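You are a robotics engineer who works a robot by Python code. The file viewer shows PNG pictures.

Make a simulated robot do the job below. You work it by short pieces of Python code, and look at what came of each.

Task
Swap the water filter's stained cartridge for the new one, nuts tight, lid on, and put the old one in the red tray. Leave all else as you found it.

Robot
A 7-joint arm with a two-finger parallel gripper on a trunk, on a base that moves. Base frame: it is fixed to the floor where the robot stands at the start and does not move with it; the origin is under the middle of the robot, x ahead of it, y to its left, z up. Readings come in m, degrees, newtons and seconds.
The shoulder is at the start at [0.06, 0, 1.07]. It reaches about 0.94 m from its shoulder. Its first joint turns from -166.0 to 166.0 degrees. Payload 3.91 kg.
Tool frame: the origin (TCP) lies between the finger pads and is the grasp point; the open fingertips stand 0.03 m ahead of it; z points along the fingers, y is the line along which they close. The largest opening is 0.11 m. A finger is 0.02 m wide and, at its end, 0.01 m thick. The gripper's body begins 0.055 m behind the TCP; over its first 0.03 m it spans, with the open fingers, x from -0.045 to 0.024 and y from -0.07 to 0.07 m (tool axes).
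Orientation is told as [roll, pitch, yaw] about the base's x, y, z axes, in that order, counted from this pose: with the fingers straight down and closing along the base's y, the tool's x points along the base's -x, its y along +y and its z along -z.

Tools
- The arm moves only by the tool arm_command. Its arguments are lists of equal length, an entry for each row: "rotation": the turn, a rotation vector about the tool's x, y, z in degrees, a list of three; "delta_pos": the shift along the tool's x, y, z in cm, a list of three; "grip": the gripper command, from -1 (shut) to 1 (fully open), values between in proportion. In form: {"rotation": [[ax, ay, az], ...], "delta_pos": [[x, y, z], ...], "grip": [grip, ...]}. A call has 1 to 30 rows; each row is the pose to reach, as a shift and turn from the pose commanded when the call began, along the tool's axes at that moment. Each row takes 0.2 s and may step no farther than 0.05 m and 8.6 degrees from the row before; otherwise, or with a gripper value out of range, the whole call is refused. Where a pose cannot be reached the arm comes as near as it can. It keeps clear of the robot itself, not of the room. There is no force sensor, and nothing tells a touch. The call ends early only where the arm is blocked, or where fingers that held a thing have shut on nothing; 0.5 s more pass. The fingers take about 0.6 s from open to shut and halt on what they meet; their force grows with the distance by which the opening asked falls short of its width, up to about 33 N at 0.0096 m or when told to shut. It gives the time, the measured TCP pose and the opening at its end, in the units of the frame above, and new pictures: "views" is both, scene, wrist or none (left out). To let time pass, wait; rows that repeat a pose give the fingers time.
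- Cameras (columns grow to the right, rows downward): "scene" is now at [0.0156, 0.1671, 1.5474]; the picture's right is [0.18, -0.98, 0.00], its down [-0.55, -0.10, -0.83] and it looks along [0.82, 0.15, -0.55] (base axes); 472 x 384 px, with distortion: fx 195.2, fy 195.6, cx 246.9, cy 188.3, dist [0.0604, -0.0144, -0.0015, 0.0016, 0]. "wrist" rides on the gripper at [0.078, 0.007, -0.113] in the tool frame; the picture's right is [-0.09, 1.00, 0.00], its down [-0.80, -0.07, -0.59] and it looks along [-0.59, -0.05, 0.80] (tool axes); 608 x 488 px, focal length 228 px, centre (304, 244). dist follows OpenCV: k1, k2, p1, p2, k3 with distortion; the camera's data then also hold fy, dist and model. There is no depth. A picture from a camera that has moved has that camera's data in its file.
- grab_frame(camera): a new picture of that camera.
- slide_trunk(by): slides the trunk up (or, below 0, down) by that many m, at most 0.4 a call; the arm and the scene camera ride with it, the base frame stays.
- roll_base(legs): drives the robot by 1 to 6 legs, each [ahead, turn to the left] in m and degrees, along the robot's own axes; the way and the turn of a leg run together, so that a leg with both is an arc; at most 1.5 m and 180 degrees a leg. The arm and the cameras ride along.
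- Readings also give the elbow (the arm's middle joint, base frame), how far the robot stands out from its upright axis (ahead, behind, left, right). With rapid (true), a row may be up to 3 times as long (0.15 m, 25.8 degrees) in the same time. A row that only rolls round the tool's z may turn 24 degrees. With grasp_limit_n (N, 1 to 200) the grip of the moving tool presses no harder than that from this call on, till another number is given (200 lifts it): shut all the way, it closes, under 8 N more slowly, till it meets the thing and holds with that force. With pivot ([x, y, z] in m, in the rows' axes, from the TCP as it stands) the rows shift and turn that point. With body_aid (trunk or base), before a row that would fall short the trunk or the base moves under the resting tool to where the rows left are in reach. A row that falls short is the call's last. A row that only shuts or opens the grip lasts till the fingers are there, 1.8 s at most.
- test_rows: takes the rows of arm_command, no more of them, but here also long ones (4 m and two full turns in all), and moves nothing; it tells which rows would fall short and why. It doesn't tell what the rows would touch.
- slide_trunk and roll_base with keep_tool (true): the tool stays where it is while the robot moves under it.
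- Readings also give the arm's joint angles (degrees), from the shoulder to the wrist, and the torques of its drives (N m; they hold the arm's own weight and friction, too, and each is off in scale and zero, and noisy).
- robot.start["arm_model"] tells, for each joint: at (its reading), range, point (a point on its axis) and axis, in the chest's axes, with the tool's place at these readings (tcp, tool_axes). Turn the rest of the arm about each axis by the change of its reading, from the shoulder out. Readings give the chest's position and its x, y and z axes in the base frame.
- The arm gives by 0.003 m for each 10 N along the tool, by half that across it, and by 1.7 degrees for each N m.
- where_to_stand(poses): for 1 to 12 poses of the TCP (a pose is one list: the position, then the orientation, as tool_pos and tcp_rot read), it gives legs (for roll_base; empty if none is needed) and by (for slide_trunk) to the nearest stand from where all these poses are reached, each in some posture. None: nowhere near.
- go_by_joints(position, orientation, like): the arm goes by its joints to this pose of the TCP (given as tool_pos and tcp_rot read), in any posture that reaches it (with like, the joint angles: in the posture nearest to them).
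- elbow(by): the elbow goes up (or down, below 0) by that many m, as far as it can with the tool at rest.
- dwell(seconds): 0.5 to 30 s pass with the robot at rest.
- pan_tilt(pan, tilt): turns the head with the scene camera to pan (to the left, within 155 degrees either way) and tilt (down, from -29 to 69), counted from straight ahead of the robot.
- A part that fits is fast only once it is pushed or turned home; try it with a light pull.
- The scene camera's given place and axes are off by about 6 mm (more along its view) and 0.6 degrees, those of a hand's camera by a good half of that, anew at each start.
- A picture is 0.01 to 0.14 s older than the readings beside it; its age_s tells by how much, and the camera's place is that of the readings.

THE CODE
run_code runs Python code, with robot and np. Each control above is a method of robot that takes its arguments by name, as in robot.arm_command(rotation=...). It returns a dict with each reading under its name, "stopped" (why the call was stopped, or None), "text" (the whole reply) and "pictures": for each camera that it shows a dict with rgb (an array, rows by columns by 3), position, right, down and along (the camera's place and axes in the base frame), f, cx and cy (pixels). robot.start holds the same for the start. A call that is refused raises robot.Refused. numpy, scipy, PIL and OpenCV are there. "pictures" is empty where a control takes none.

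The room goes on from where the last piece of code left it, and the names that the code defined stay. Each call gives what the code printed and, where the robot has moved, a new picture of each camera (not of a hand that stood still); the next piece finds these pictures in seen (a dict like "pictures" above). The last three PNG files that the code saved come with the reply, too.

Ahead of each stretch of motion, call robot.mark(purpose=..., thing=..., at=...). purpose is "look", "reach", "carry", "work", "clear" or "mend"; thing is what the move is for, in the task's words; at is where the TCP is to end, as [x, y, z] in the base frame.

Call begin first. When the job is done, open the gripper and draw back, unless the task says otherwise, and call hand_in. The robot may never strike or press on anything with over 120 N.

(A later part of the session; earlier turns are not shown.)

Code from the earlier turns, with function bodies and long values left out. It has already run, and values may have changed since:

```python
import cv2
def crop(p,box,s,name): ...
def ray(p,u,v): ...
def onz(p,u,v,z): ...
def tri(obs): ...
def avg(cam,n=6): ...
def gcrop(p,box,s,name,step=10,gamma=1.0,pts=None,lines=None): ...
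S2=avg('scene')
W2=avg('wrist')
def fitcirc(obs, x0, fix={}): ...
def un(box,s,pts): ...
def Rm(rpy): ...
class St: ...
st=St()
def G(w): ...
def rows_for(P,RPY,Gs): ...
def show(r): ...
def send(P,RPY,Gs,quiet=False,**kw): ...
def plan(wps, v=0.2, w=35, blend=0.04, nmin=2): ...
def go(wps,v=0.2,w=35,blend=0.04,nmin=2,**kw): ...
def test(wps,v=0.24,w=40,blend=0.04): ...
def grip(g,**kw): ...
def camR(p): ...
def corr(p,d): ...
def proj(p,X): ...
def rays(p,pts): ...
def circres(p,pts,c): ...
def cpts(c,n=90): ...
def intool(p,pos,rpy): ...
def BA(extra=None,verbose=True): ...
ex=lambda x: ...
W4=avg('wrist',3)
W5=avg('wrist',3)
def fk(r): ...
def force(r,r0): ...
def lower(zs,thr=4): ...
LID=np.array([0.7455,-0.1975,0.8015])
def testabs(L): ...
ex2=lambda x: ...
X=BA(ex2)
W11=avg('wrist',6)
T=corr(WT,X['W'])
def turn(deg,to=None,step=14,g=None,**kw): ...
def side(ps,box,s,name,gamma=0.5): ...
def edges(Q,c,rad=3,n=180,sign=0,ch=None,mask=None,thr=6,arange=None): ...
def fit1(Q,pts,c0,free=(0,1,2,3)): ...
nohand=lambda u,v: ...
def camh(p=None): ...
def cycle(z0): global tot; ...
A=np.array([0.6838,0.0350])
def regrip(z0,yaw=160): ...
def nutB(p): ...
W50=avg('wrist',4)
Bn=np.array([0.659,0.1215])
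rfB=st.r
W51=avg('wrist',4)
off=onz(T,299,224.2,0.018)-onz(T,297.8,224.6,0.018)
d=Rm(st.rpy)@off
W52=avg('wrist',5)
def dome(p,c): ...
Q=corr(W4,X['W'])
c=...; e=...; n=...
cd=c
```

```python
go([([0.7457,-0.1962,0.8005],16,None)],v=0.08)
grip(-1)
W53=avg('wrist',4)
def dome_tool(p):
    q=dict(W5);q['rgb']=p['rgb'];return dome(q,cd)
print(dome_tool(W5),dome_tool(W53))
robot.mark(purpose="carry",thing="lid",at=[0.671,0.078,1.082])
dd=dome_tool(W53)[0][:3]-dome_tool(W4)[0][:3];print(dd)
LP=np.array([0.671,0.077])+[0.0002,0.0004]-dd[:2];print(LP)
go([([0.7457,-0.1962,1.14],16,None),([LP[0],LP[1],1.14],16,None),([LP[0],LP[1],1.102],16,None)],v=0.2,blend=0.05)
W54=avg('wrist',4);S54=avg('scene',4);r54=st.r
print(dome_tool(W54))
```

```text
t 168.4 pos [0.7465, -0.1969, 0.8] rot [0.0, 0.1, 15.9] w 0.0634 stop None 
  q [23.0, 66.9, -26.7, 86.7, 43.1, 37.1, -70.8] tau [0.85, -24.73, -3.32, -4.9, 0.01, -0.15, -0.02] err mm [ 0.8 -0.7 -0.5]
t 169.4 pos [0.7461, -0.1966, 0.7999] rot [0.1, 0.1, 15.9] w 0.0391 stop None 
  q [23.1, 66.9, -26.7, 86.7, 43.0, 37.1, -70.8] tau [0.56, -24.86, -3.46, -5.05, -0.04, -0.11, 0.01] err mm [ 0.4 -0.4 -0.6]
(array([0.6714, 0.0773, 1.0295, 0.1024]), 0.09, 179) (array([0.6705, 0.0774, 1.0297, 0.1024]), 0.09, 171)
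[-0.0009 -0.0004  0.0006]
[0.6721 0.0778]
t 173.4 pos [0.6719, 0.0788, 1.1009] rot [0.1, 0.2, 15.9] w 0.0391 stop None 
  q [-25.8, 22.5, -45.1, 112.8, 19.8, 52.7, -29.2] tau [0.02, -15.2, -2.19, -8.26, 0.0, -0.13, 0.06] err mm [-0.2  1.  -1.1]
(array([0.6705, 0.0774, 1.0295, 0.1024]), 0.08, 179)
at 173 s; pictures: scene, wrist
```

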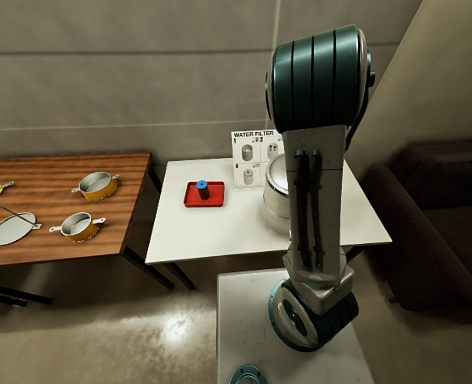

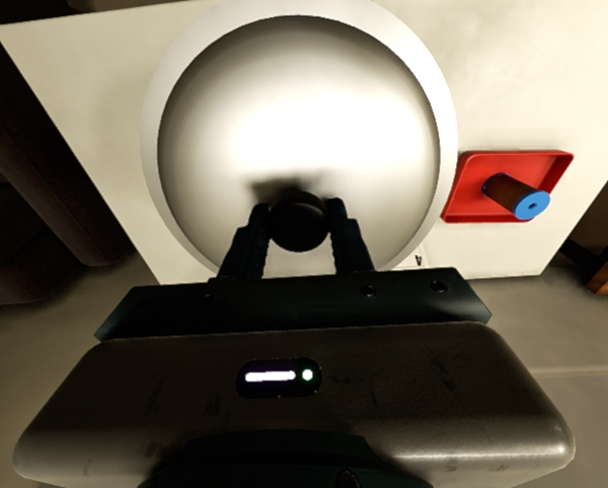

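```python
go([([LP[0],LP[1],1.086],16,None)],v=0.035);F=force(st.r,r54);print(F)
if F[2]<4:
    go([([LP[0],LP[1],1.077],16,None)],v=0.025);print(force(st.r,r54))
W55=avg('wrist',4);print(dome(W55,cd),dome_tool(W55))
```

```text
t 174.7 pos [0.6721, 0.0771, 1.0875] rot [0.1, 0.1, 15.9] w 0.0391 stop None 
  q [-24.7, 23.8, -44.0, 113.8, 21.2, 50.6, -30.4] tau [0.51, -15.28, -2.72, -8.27, -0.04, 0.03, 0.03] err mm [ 0.  -0.7  1.5]
[ 0.8324  0.3803 -1.3278]
t 175.3 pos [0.6731, 0.0781, 1.0825] rot [0.1, 0.0, 15.9] w 0.0391 stop None 
  q [-24.3, 24.4, -43.5, 113.9, 21.7, 50.0, -30.7] tau [0.93, -10.16, -1.13, -4.76, 0.06, -0.26, -0.05] err mm [1.  0.3 5.5]
[-0.6784  0.2989 13.6138]
(array([0.6739, 0.0775, 1.0293, 0.1024]), 0.09, 179) (array([0.6705, 0.0774, 1.0295, 0.1024]), 0.09, 179)
at 175 s; pictures: scene, wrist
```

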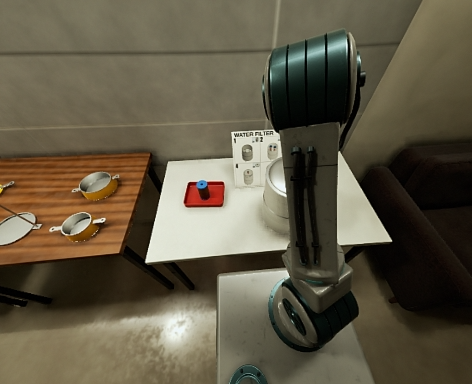

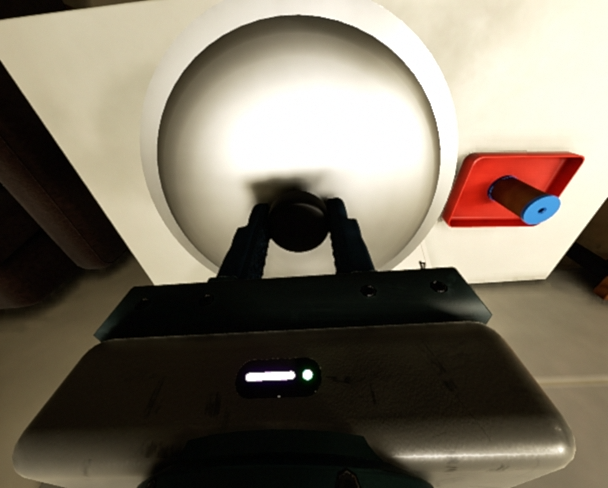

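```python
robot.mark(purpose="clear",thing="lid",at=[0.56,-0.14,1.21])
send([[LP[0],LP[1],1.081]]*2,[st.rpy]*2,[G(0.075)]*2)
W56=avg('wrist',4);print(dome(W56,cd))
go([([LP[0],LP[1],1.18],16,1.0),([0.56,-0.14,1.21],16,1.0)],v=0.2,blend=0.04)
S57=avg('scene',6);W57=avg('wrist',4)
side([S2,S57],(175,120,335,255),4.2,'a.png',gamma=1)
```

```text
t 175.8 pos [0.6736, 0.077, 1.0806] rot [0.1, 0.1, 15.9] w 0.0747 stop None 
  q [-24.3, 24.3, -43.4, 114.1, 21.7, 49.9, -30.7] tau [0.48, -14.9, -2.56, -7.57, -0.1, -0.04, 0.05] err mm [ 1.5 -0.8 -0.4]
(array([0.6726, 0.0778, 1.0283, 0.1024]), 0.09, 179)
t 178.5 pos [0.5598, -0.1421, 1.2085] rot [0.1, -0.1, 16.0] w 0.1098 stop None 
  q [-12.8, 0.8, -58.6, 114.8, 0.8, 64.8, -46.0] tau [0.77, -5.01, 0.03, -8.63, 0.04, -0.12, 0.01] err mm [-0.2 -2.1 -1.5]
at 178 s; pictures: scene, wrist, a.png
```

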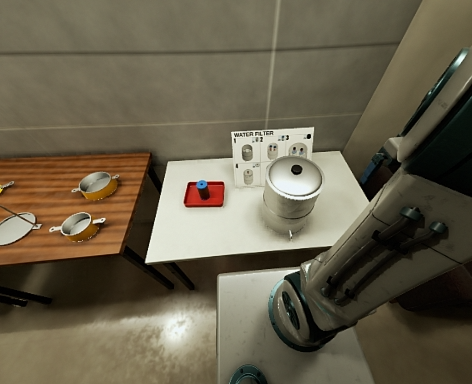

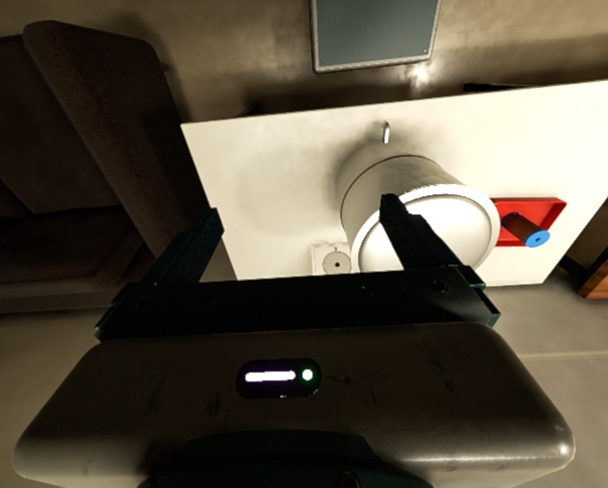

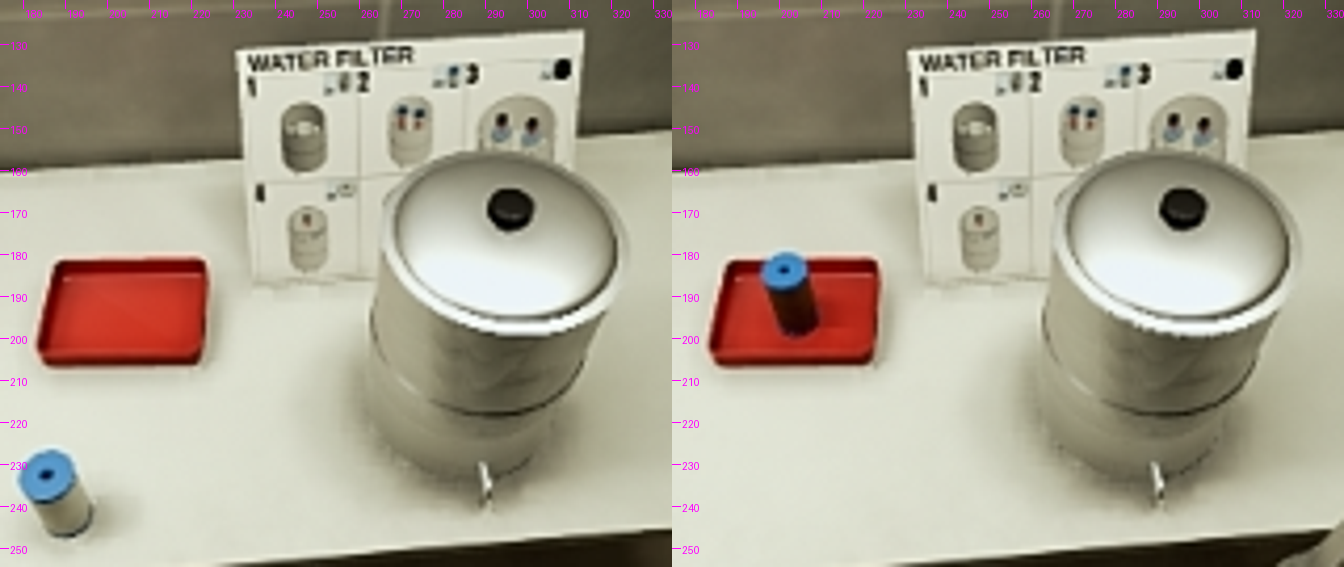

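```python
gcrop(W57,(330,140,510,270),7,'a.png',gamma=1.3)
gcrop(W2,(300,160,480,290),7,'b.png',gamma=1.3)
def shift(box):
    a=S2['rgb'].mean(2).astype(np.float32);b=S57['rgb'].mean(2).astype(np.float32)
    x0,y0,x1,y1=box;M=np.array([[1,0,x0],[0,1,y0]],np.float32)
    cc,M=cv2.findTransformECC(a[y0:y1,x0:x1].copy(),b,M,cv2.MOTION_TRANSLATION,(3,100,1e-6),None,1);return cc,M[:,2]-[x0,y0]
print('knob',shift((287,161,305,178)),'seam',shift((275,208,312,240)),'card',shift((228,124,315,150)),'domefront',shift((280,188,312,197)),'left',shift((266,165,274,185)),'right',shift((314,168,323,188)))
```

```text
knob (0.9950279423236775, array([ 0.161 , -0.1761])) seam (0.9958063749575214, array([-0.017, -0.023])) card (0.9983535195772656, array([-0.0358, -0.0556])) domefront (0.9740840089687582, array([ 0.0674, -0.2026])) left (0.9917734027781767, array([ 0.0874, -0.1175])) right (0.9938006104816725, array([ 0.1089, -0.185 ]))
at 178 s; pictures: a.png, b.png
```

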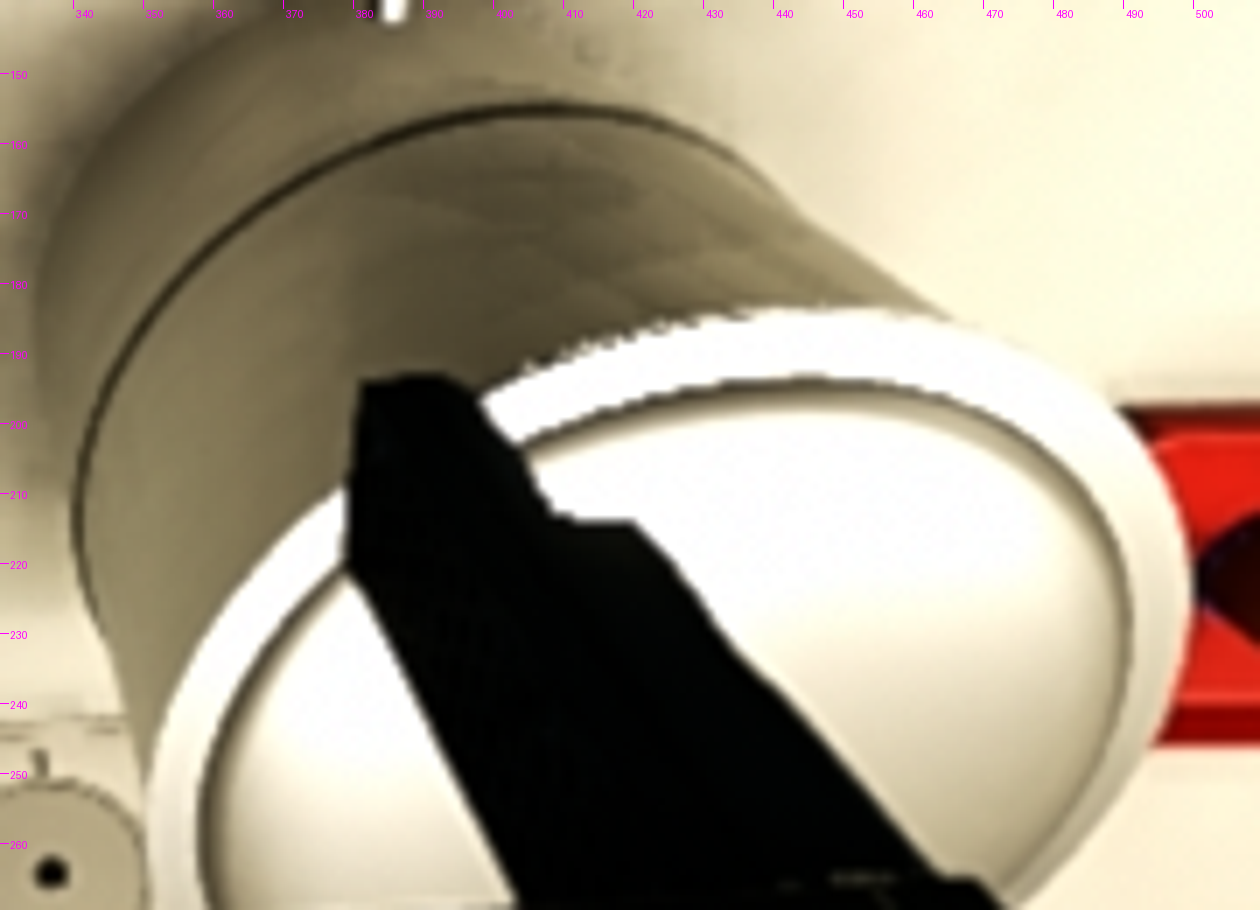

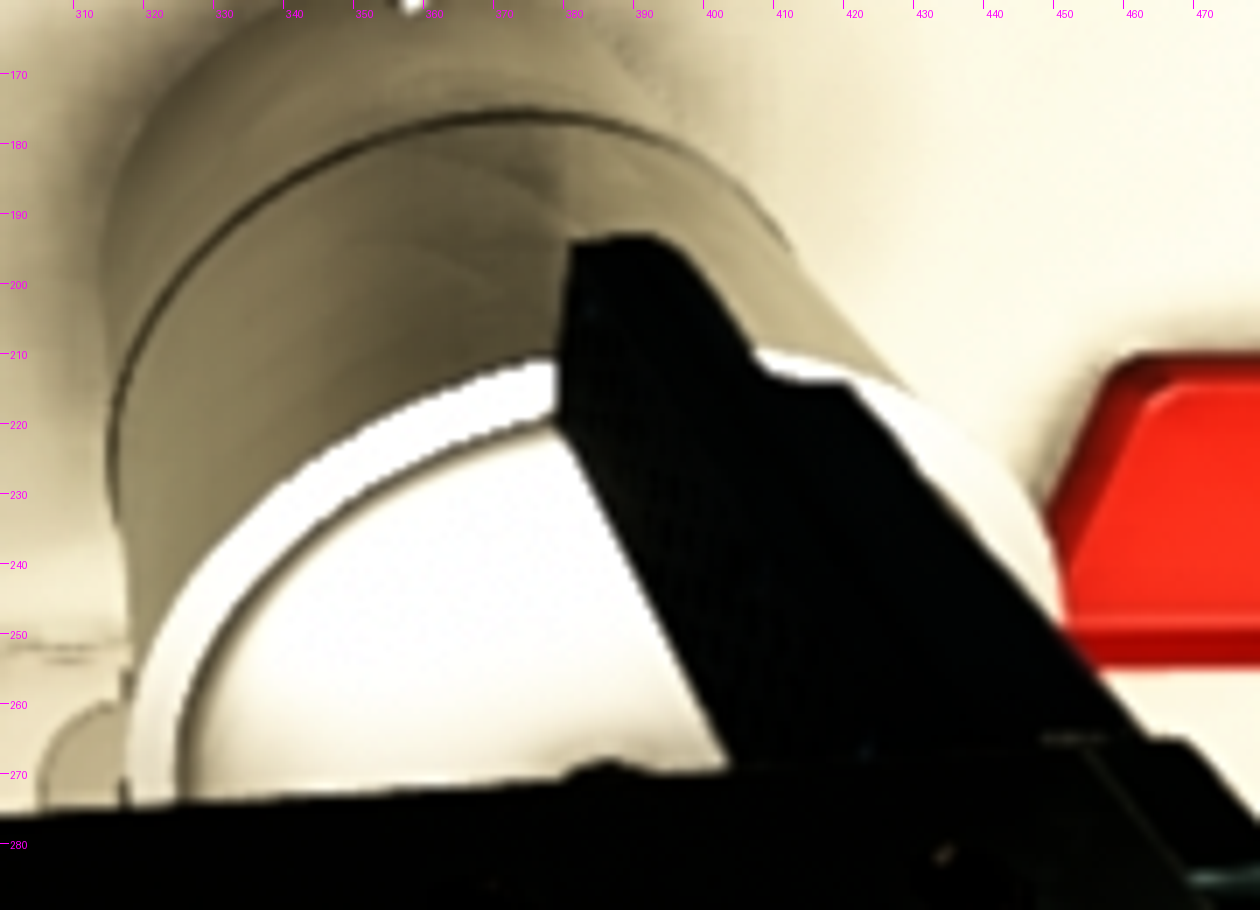

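Request:
hand_in()

```text
Handed in.
```

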